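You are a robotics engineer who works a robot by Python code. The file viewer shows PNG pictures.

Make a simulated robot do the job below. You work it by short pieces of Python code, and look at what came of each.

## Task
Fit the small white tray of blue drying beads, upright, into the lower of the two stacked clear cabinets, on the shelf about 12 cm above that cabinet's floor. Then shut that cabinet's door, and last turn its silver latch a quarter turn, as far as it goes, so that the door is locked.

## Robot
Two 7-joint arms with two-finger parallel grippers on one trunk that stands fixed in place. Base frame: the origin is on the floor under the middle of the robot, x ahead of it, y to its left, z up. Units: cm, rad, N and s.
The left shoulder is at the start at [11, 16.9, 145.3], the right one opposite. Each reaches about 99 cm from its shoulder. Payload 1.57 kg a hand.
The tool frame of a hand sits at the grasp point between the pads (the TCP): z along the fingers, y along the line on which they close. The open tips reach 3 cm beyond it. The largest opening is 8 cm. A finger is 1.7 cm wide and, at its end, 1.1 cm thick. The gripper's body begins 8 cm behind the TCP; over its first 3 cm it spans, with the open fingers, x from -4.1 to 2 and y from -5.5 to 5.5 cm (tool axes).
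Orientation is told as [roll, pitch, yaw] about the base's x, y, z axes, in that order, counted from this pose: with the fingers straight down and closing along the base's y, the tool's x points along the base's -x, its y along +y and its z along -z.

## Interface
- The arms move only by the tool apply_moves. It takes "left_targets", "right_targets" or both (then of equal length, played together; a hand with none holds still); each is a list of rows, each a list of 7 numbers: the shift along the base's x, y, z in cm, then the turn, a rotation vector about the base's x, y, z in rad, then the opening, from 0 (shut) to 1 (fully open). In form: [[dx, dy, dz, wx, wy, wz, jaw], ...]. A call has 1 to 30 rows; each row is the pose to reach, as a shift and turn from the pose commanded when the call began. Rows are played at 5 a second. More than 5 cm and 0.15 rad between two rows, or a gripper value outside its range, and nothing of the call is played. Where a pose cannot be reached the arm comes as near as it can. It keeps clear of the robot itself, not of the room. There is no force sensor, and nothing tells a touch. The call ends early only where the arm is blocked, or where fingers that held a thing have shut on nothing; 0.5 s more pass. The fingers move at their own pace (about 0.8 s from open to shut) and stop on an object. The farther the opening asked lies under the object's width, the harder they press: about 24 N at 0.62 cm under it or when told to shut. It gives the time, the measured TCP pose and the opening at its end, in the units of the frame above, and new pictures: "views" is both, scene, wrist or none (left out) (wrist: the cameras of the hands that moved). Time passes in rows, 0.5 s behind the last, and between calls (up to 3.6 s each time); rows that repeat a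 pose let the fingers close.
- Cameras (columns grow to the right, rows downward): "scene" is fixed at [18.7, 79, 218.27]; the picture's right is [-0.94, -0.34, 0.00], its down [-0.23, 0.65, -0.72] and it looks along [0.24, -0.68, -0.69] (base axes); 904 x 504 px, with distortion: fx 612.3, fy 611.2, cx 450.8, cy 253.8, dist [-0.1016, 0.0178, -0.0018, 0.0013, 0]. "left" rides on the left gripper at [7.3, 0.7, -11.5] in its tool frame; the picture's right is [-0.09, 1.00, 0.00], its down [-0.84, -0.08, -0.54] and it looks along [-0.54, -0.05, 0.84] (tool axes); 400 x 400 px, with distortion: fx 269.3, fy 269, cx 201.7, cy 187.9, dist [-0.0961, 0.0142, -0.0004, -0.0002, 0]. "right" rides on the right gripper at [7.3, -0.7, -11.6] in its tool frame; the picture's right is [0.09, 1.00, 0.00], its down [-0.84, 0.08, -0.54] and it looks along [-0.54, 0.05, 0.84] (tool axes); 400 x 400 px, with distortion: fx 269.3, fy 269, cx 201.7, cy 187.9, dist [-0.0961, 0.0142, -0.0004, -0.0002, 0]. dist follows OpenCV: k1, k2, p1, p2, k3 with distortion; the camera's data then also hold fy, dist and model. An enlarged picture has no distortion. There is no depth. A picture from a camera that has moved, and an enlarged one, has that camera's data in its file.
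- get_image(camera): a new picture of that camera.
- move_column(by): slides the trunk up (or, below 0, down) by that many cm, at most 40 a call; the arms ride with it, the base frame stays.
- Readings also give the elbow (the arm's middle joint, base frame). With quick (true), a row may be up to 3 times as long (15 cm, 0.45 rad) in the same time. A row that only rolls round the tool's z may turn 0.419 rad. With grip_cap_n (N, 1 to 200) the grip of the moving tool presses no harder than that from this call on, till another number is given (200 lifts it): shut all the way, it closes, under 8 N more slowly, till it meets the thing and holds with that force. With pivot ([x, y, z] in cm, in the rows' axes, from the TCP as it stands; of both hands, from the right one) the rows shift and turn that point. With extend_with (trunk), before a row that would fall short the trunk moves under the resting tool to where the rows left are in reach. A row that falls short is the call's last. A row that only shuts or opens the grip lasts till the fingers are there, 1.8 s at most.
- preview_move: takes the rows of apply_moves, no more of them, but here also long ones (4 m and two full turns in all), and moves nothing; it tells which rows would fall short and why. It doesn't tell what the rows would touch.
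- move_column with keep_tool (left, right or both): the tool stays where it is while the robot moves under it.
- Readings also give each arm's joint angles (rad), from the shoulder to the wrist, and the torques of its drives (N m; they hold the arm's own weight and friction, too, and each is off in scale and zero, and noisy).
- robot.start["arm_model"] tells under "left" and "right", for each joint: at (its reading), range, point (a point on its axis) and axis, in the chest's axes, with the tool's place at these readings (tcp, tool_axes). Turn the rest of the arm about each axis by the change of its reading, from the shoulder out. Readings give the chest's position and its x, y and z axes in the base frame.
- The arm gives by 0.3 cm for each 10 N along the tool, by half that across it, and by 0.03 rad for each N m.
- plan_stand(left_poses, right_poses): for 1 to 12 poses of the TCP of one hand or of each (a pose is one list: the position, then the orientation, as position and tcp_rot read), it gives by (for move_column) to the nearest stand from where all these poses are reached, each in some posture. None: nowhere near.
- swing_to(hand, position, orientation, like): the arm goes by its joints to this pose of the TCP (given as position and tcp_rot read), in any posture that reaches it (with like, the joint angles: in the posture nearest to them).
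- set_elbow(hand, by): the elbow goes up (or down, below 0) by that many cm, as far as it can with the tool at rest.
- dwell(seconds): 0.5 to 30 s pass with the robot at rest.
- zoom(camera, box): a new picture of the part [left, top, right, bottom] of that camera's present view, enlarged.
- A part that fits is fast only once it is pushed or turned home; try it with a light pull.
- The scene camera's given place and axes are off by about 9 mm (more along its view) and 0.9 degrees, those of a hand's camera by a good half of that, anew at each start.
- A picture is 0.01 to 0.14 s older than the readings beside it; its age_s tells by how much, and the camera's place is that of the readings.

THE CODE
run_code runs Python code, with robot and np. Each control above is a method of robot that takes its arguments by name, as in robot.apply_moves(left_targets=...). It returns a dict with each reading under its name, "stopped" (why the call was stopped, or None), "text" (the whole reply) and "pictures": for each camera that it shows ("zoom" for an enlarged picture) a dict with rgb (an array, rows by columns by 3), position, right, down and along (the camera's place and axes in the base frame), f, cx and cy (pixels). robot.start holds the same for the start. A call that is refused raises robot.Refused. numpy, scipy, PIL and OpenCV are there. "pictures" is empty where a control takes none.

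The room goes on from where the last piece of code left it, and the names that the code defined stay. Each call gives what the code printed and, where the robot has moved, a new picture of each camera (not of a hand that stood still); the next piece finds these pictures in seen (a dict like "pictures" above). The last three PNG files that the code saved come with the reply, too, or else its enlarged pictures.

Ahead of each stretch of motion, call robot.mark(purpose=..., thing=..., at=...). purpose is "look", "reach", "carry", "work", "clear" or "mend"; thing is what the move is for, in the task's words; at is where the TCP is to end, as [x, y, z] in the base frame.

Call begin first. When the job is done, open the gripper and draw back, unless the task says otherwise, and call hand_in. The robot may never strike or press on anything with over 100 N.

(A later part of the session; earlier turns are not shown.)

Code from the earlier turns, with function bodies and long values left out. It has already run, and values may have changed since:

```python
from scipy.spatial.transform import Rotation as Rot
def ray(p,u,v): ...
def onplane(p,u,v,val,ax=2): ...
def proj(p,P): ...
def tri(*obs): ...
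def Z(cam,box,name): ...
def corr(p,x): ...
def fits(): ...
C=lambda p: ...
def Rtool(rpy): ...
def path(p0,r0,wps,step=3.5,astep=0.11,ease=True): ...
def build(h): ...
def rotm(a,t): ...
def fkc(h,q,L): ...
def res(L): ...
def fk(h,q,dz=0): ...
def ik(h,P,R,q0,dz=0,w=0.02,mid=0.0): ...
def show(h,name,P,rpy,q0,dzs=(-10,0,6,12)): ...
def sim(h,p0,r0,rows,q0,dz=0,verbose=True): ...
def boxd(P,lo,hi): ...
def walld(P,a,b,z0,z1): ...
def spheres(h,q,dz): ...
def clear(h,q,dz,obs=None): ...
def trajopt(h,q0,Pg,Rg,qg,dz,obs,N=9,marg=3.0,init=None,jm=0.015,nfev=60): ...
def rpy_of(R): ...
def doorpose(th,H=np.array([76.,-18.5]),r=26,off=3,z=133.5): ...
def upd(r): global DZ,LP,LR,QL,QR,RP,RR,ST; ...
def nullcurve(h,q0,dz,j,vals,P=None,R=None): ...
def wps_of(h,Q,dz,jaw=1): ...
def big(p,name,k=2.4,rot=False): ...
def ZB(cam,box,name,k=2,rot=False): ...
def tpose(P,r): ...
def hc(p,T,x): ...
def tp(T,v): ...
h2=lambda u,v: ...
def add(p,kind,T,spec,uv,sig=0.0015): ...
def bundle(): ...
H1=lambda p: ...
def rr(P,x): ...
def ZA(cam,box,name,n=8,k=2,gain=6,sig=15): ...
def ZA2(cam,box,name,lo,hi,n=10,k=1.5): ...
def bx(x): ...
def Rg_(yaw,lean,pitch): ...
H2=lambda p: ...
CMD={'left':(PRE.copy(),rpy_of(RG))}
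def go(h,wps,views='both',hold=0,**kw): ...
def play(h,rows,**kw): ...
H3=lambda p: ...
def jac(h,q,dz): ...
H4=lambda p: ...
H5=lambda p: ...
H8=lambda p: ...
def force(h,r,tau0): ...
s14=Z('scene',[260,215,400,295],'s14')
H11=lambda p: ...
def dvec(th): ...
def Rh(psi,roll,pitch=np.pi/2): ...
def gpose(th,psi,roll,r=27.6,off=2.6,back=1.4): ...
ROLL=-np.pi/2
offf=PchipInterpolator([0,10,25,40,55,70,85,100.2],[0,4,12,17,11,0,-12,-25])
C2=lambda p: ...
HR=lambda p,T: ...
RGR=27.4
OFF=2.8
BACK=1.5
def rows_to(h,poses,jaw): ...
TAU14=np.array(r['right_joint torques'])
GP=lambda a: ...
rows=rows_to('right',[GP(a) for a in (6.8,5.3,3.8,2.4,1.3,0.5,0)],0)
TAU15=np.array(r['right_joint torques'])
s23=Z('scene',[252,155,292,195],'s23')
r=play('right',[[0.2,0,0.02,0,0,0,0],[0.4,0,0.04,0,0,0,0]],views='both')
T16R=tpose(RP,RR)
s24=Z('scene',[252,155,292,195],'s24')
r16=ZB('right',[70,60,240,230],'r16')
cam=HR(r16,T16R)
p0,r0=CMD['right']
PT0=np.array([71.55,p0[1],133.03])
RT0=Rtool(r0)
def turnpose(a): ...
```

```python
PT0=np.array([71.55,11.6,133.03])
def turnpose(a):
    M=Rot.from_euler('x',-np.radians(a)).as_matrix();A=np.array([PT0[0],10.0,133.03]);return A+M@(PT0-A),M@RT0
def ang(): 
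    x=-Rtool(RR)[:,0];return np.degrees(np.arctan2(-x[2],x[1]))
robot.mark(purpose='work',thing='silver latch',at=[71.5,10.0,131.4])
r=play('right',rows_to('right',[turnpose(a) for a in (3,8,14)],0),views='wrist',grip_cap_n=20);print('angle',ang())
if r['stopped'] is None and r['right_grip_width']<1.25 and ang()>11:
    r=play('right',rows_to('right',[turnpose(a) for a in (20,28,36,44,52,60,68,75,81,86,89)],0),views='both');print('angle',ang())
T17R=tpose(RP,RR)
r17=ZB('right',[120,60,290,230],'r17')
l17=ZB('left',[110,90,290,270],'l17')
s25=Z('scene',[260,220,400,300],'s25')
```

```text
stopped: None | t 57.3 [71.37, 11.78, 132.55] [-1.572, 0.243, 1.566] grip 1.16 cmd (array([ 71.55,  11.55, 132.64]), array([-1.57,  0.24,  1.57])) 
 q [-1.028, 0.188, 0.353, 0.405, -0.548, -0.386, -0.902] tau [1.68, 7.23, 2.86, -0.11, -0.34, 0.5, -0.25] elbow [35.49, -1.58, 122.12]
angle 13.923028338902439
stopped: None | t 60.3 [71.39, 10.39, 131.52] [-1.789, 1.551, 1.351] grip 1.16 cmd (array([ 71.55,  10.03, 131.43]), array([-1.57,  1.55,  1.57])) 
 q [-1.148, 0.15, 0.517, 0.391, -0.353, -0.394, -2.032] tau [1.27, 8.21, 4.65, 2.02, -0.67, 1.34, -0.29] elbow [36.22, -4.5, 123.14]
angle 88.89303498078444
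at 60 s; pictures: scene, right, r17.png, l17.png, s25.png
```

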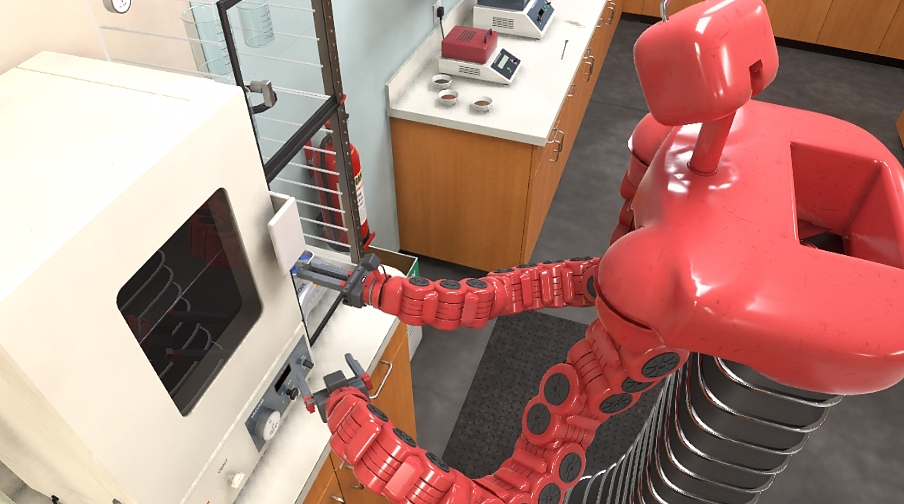

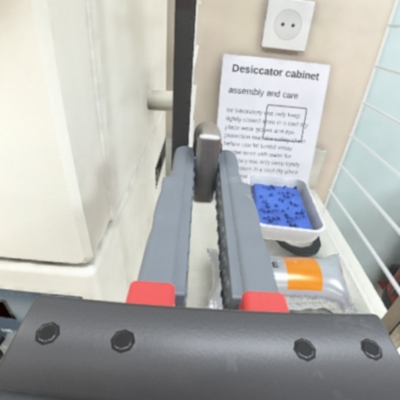

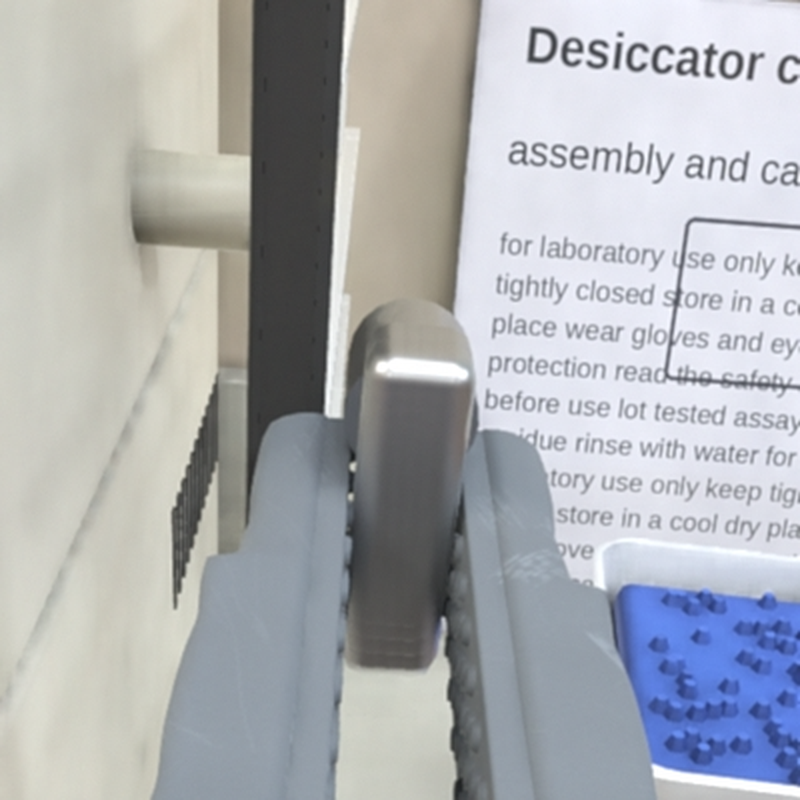

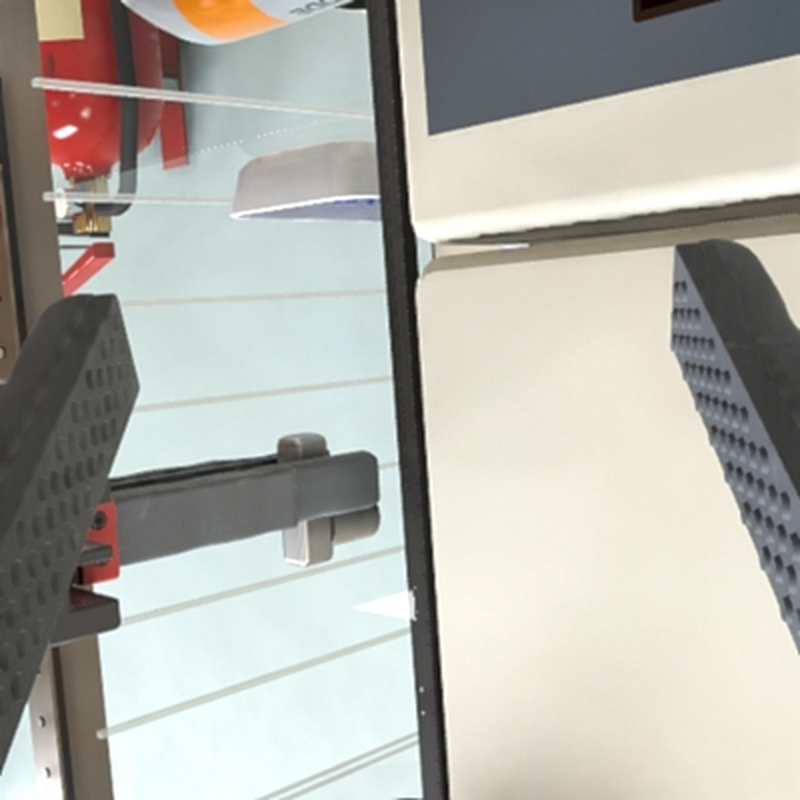

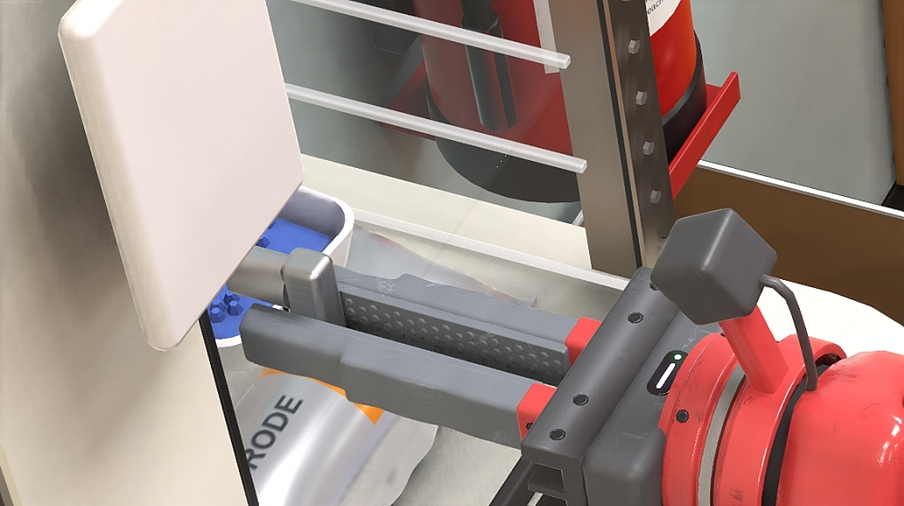

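```python
r=play('right',rows_to('right',[turnpose(a) for a in (91.5,94)],0),views='wrist');print('angle',ang())
r18=ZB('right',[120,60,290,230],'r18')
s26=Z('scene',[252,155,292,195],'s26')
```

```text
stopped: None | t 61.2 [71.39, 10.36, 131.49] [1.65, 1.514, -1.488] grip 1.25 cmd (array([ 71.55,   9.89, 131.43]), array([ 1.57,  1.5 , -1.57])) 
 q [-1.141, 0.15, 0.511, 0.393, -0.358, -0.394, -2.114] tau [2.36, 4.29, 4.64, -0.87, -0.92, 0.02, -0.65] elbow [36.22, -4.5, 123.14]
angle 93.24306591073753
at 61 s; pictures: scene, right, r18.png, s26.png
```

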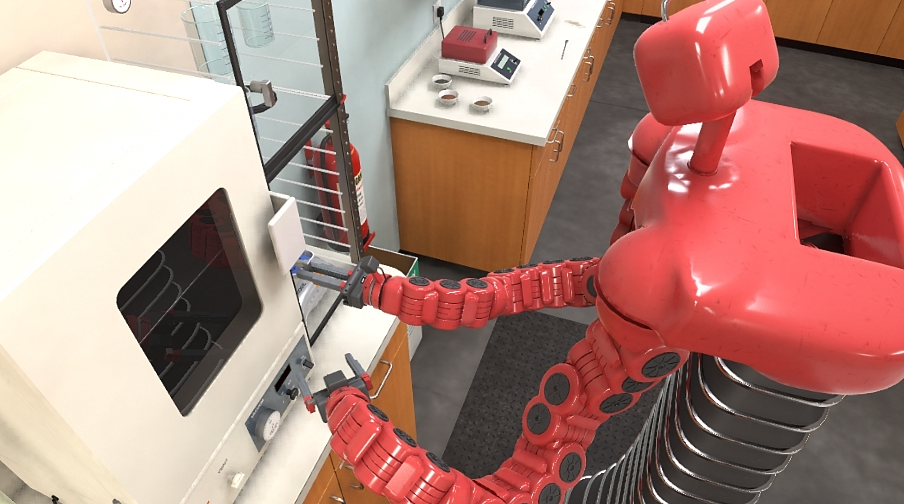

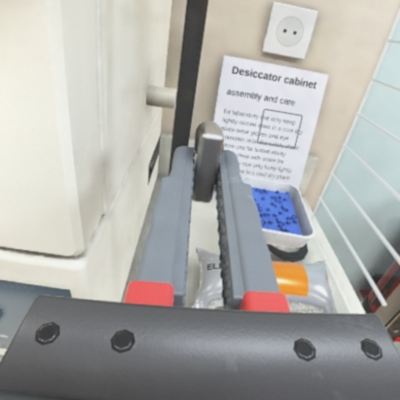

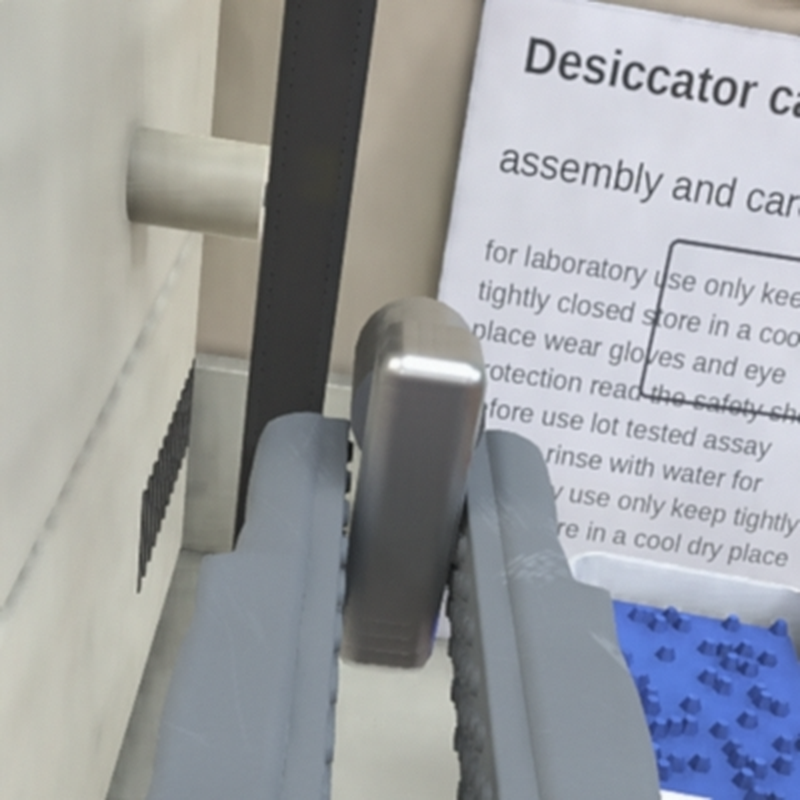

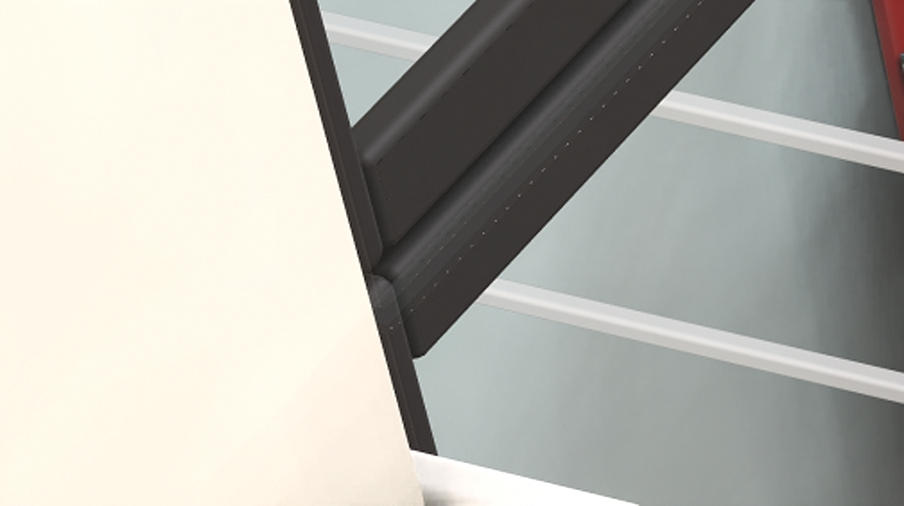

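```python
tauA=np.array(r['right_joint torques'])
P,R=turnpose(91.3);P=P+[-0.65,0.15,0]
r=play('right',rows_to('right',[(P+[0.3,0,0],R),(P,R)],0),views='wrist');print('angle',ang(),force('right',r,tauA))
s27=Z('scene',[252,155,292,195],'s27')
def edge(p,v):
    g=p['rgb'][v-2:v+3].astype(float).mean((0,2));seg=g[415:470];return 415+np.argmax(seg>110)
print([edge(p,430) for p in (s23,s24,s26,s27)])
```

```text
stopped: None | t 62.1 [70.9, 10.37, 131.54] [1.684, 1.558, -1.452] grip 1.17 cmd (array([ 70.9 ,  10.11, 131.43]), array([ 1.57,  1.55, -1.57])) 
 q [-1.119, 0.148, 0.503, 0.405, -0.354, -0.4, -2.086] tau [0.03, 4.5, 2.6, 3.7, -0.54, 0.82, -0.45] elbow [35.99, -5.08, 122.97]
angle 90.72800866374867 [-3.32  1.92 -0.24]
[np.int64(435), np.int64(431), np.int64(431), np.int64(451)]
at 62 s; pictures: scene, right, s27.png
```

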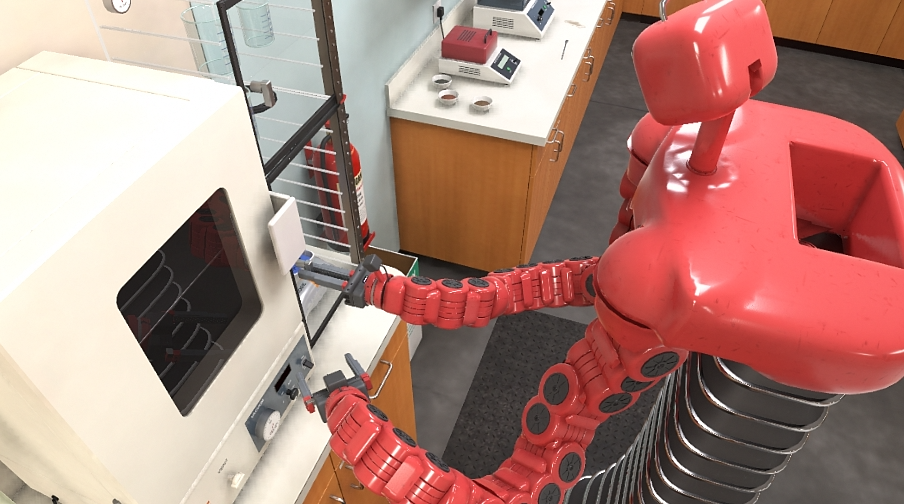

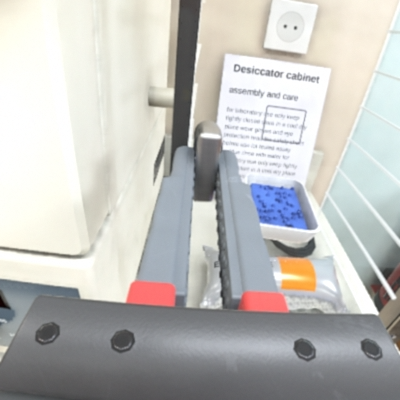

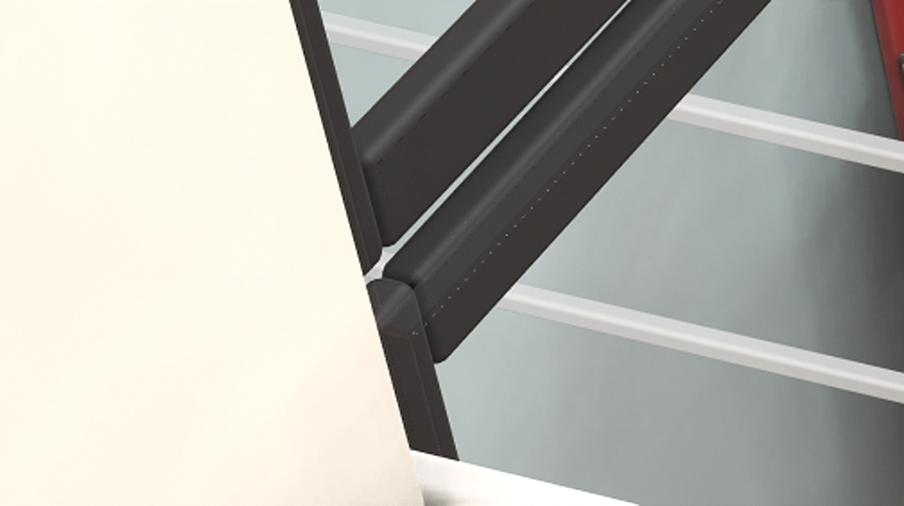

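```python
tauB=np.array(r['right_joint torques'])
r=play('right',[[-0.17,0,0,0,0,0,0],[-0.35,0,0,0,0,0,0]],views='wrist');print('angle',ang(),force('right',r,tauB))
s28=Z('scene',[252,155,292,195],'s28')
def edge(p,v):
    g=p['rgb'][v-2:v+3].astype(float).mean((0,2));seg=g[415:560];i=np.argmax(seg<90);return 415+i+np.argmax(seg[i:]>110)
print([edge(p,430) for p in (s23,s24,s26,s27,s28)])
```

```text
stopped: None | t 62.8 [70.85, 10.37, 131.54] [1.785, 1.559, -1.349] grip 1.17 cmd (array([ 70.55,  10.11, 131.43]), array([ 1.57,  1.55, -1.57])) 
 q [-1.119, 0.147, 0.503, 0.407, -0.356, -0.403, -2.084] tau [-1.81, -0.77, 0.52, 4.89, -0.15, -0.27, -0.45] elbow [35.99, -5.08, 122.97]
angle 90.6593247765446 [-7.2  -1.14 -2.66]
[np.int64(435), np.int64(431), np.int64(431), np.int64(451), np.int64(454)]
at 63 s; pictures: scene, right, s28.png
```

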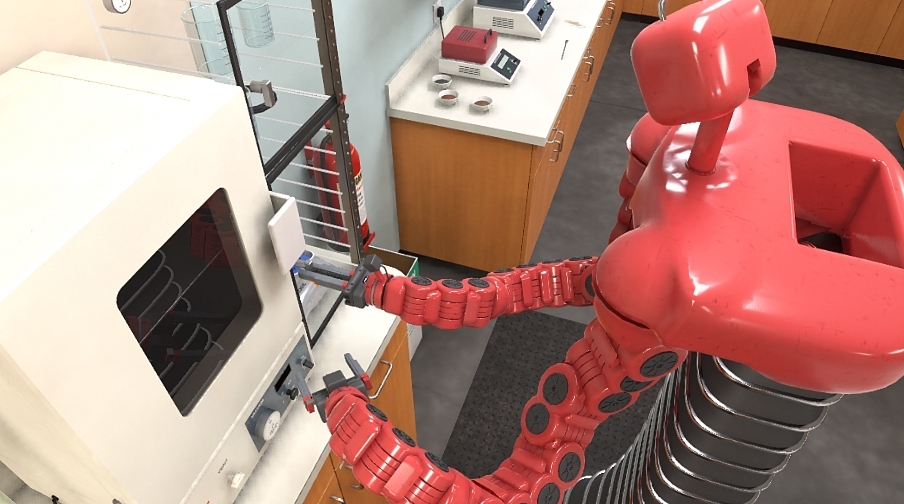

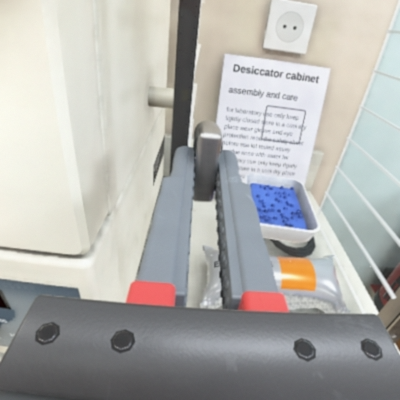

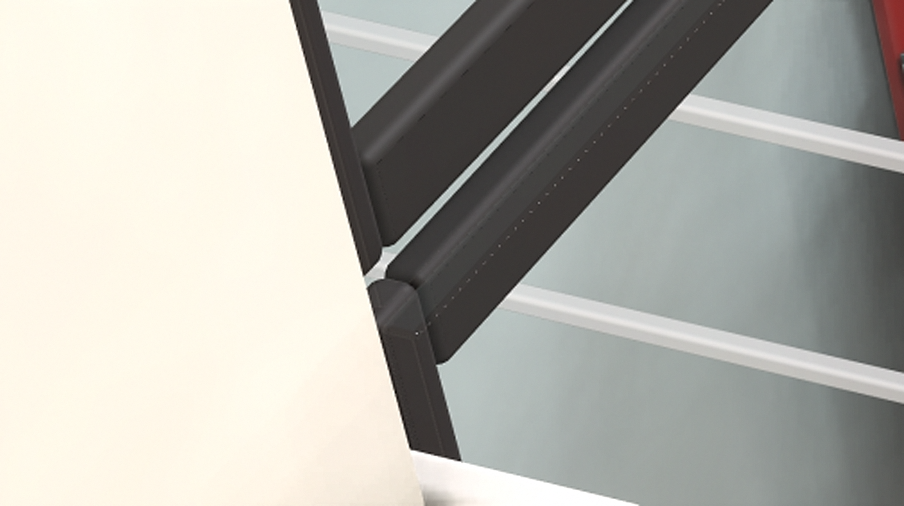

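```python
P,R=turnpose(92);P=P+[-0.1,0.2,0.03]
ret=[(P+[-a,-max(a-4,0)*0.5,0],R) for a in (0.8,2.3,4.2,6.2,8,9.3,10)]
t_=robot.preview_move(right_targets=rows_to('right',[(P,R)]+ret,0))['text'];print(t_);assert t_.startswith('every')
r=play('right',rows_to('right',[(P-[0.4,0,0],R),(P,R)],0),views='wrist');print(ang())
robot.mark(purpose='clear',thing='silver latch',at=list(map(float,ret[-1][0])))
rows=rows_to('right',[(P,R)],0.55)+rows_to('right',ret,0.55)
for i,j in zip((-4,-3,-2,-1),(0.7,0.85,1,1)): rows[i][6]=j
r=play('right',rows,views='both');T19R=tpose(RP,RR)
r19=ZB('right',[110,20,350,260],'r19')
s29=Z('scene',[252,155,292,195],'s29');print(edge(s29,430))
s30=Z('scene',[230,70,400,320],'s30')
l19=ZB('left',[110,90,290,270],'l19')
```

```text
every row is in reach
stopped: None | t 63.6 [71.29, 10.3, 131.58] [1.788, 1.55, -1.353] grip 1.17 cmd (array([ 71.45,  10.14, 131.46]), array([ 1.57,  1.54, -1.57])) 
 q [-1.136, 0.152, 0.503, 0.394, -0.368, -0.396, -2.086] tau [-0.58, 6.73, 3.36, 5.32, -0.63, 2.79, -0.54] elbow [36.01, -4.52, 122.91]
91.16340058594297
stopped: None | t 66.5 [61.24, 7.32, 131.31] [1.47, 1.533, -1.669] grip 7.96 cmd (array([ 61.45,   7.14, 131.46]), array([ 1.57,  1.54, -1.57])) 
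 q [-0.949, 0.066, 0.536, 0.571, -0.29, -0.546, -2.082] tau [2.31, 8.02, 3.92, 2.58, -1.68, 0.36, -0.19] elbow [32.75, -10.0, 122.23]
431
at 67 s; pictures: scene, right, s29.png, s30.png, l19.png
```

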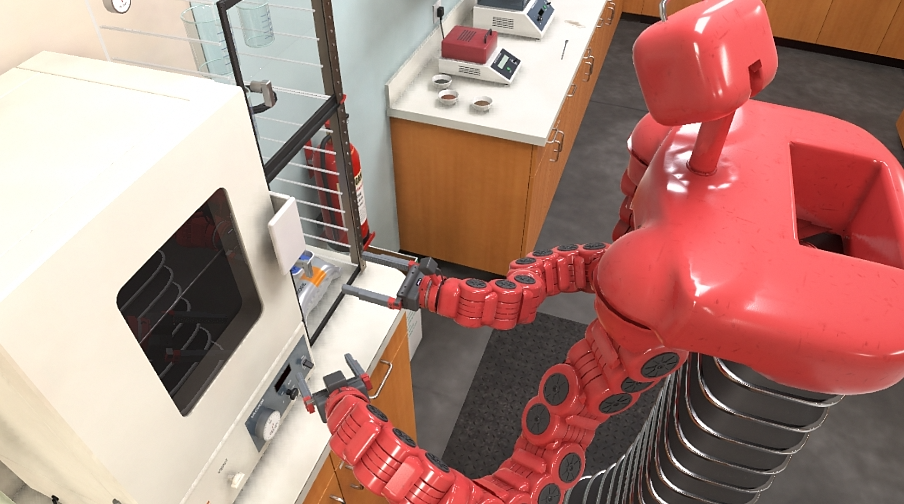

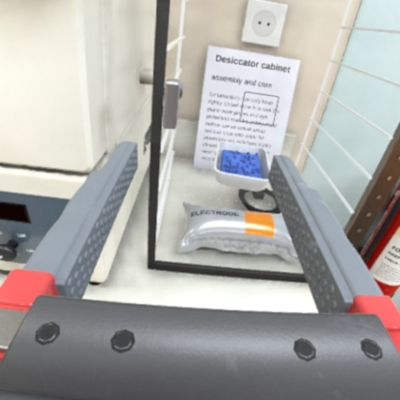

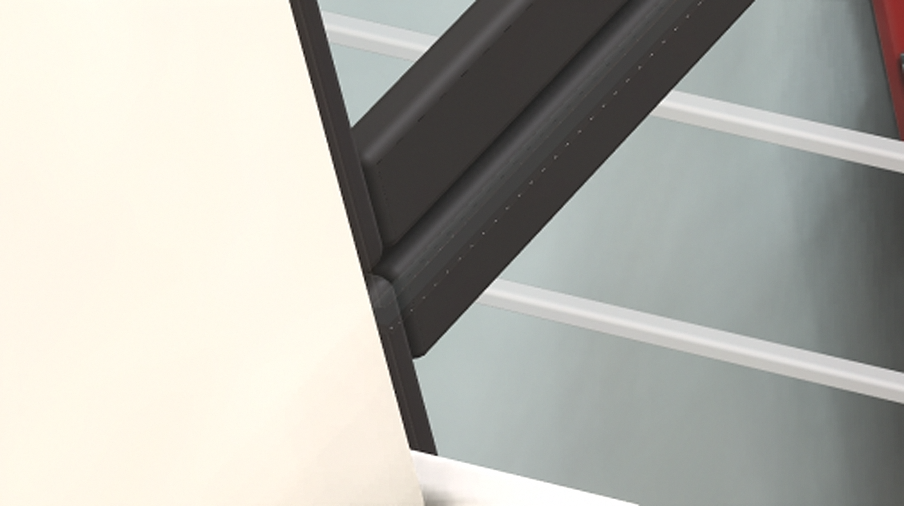

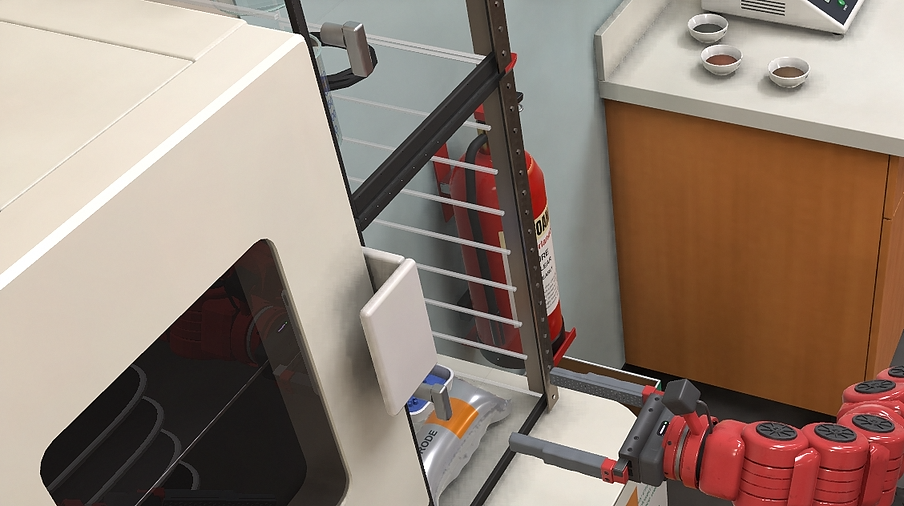

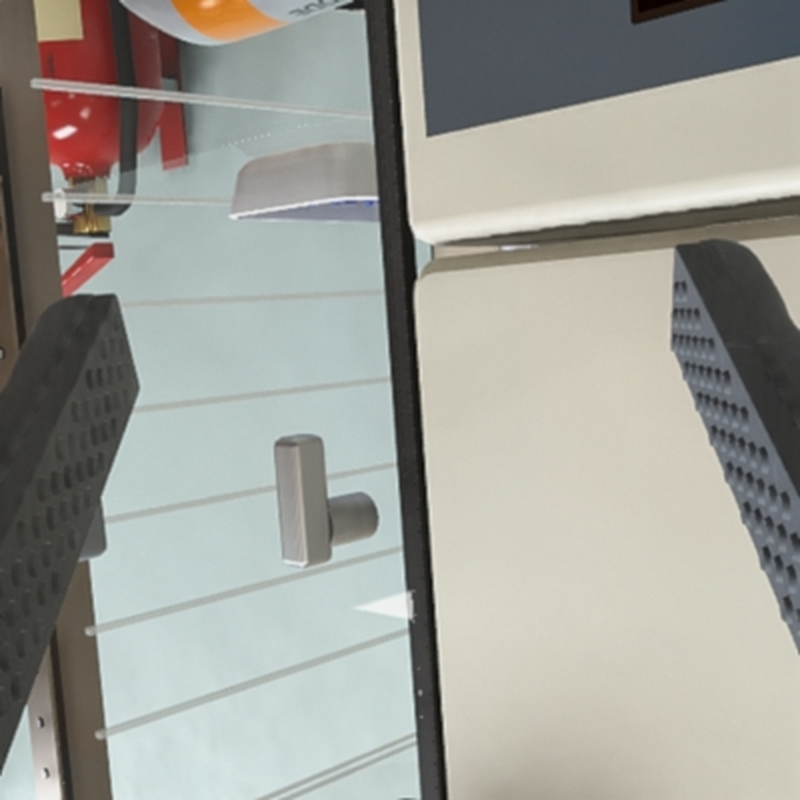

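```python
r20=ZB('right',[145,70,290,215],'r20')
print('near rim corners',[onplane(C(s14),*a,121.55) for a in [(354,255),(250,365)]],'shelf front x 78.2')
```

```text
near rim corners [array([ 80.05,  -2.45, 121.55]), array([ 80.79,   3.57, 121.55])] shelf front x 78.2
at 67 s; pictures: r20.png
```

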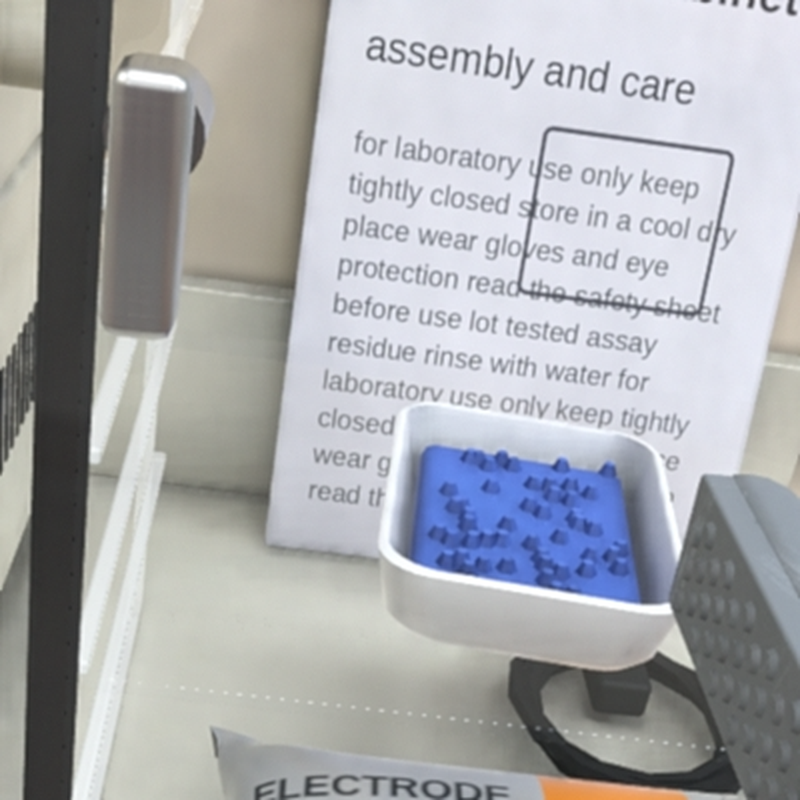

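Request:
hand_in()

```text
Handed in.
```

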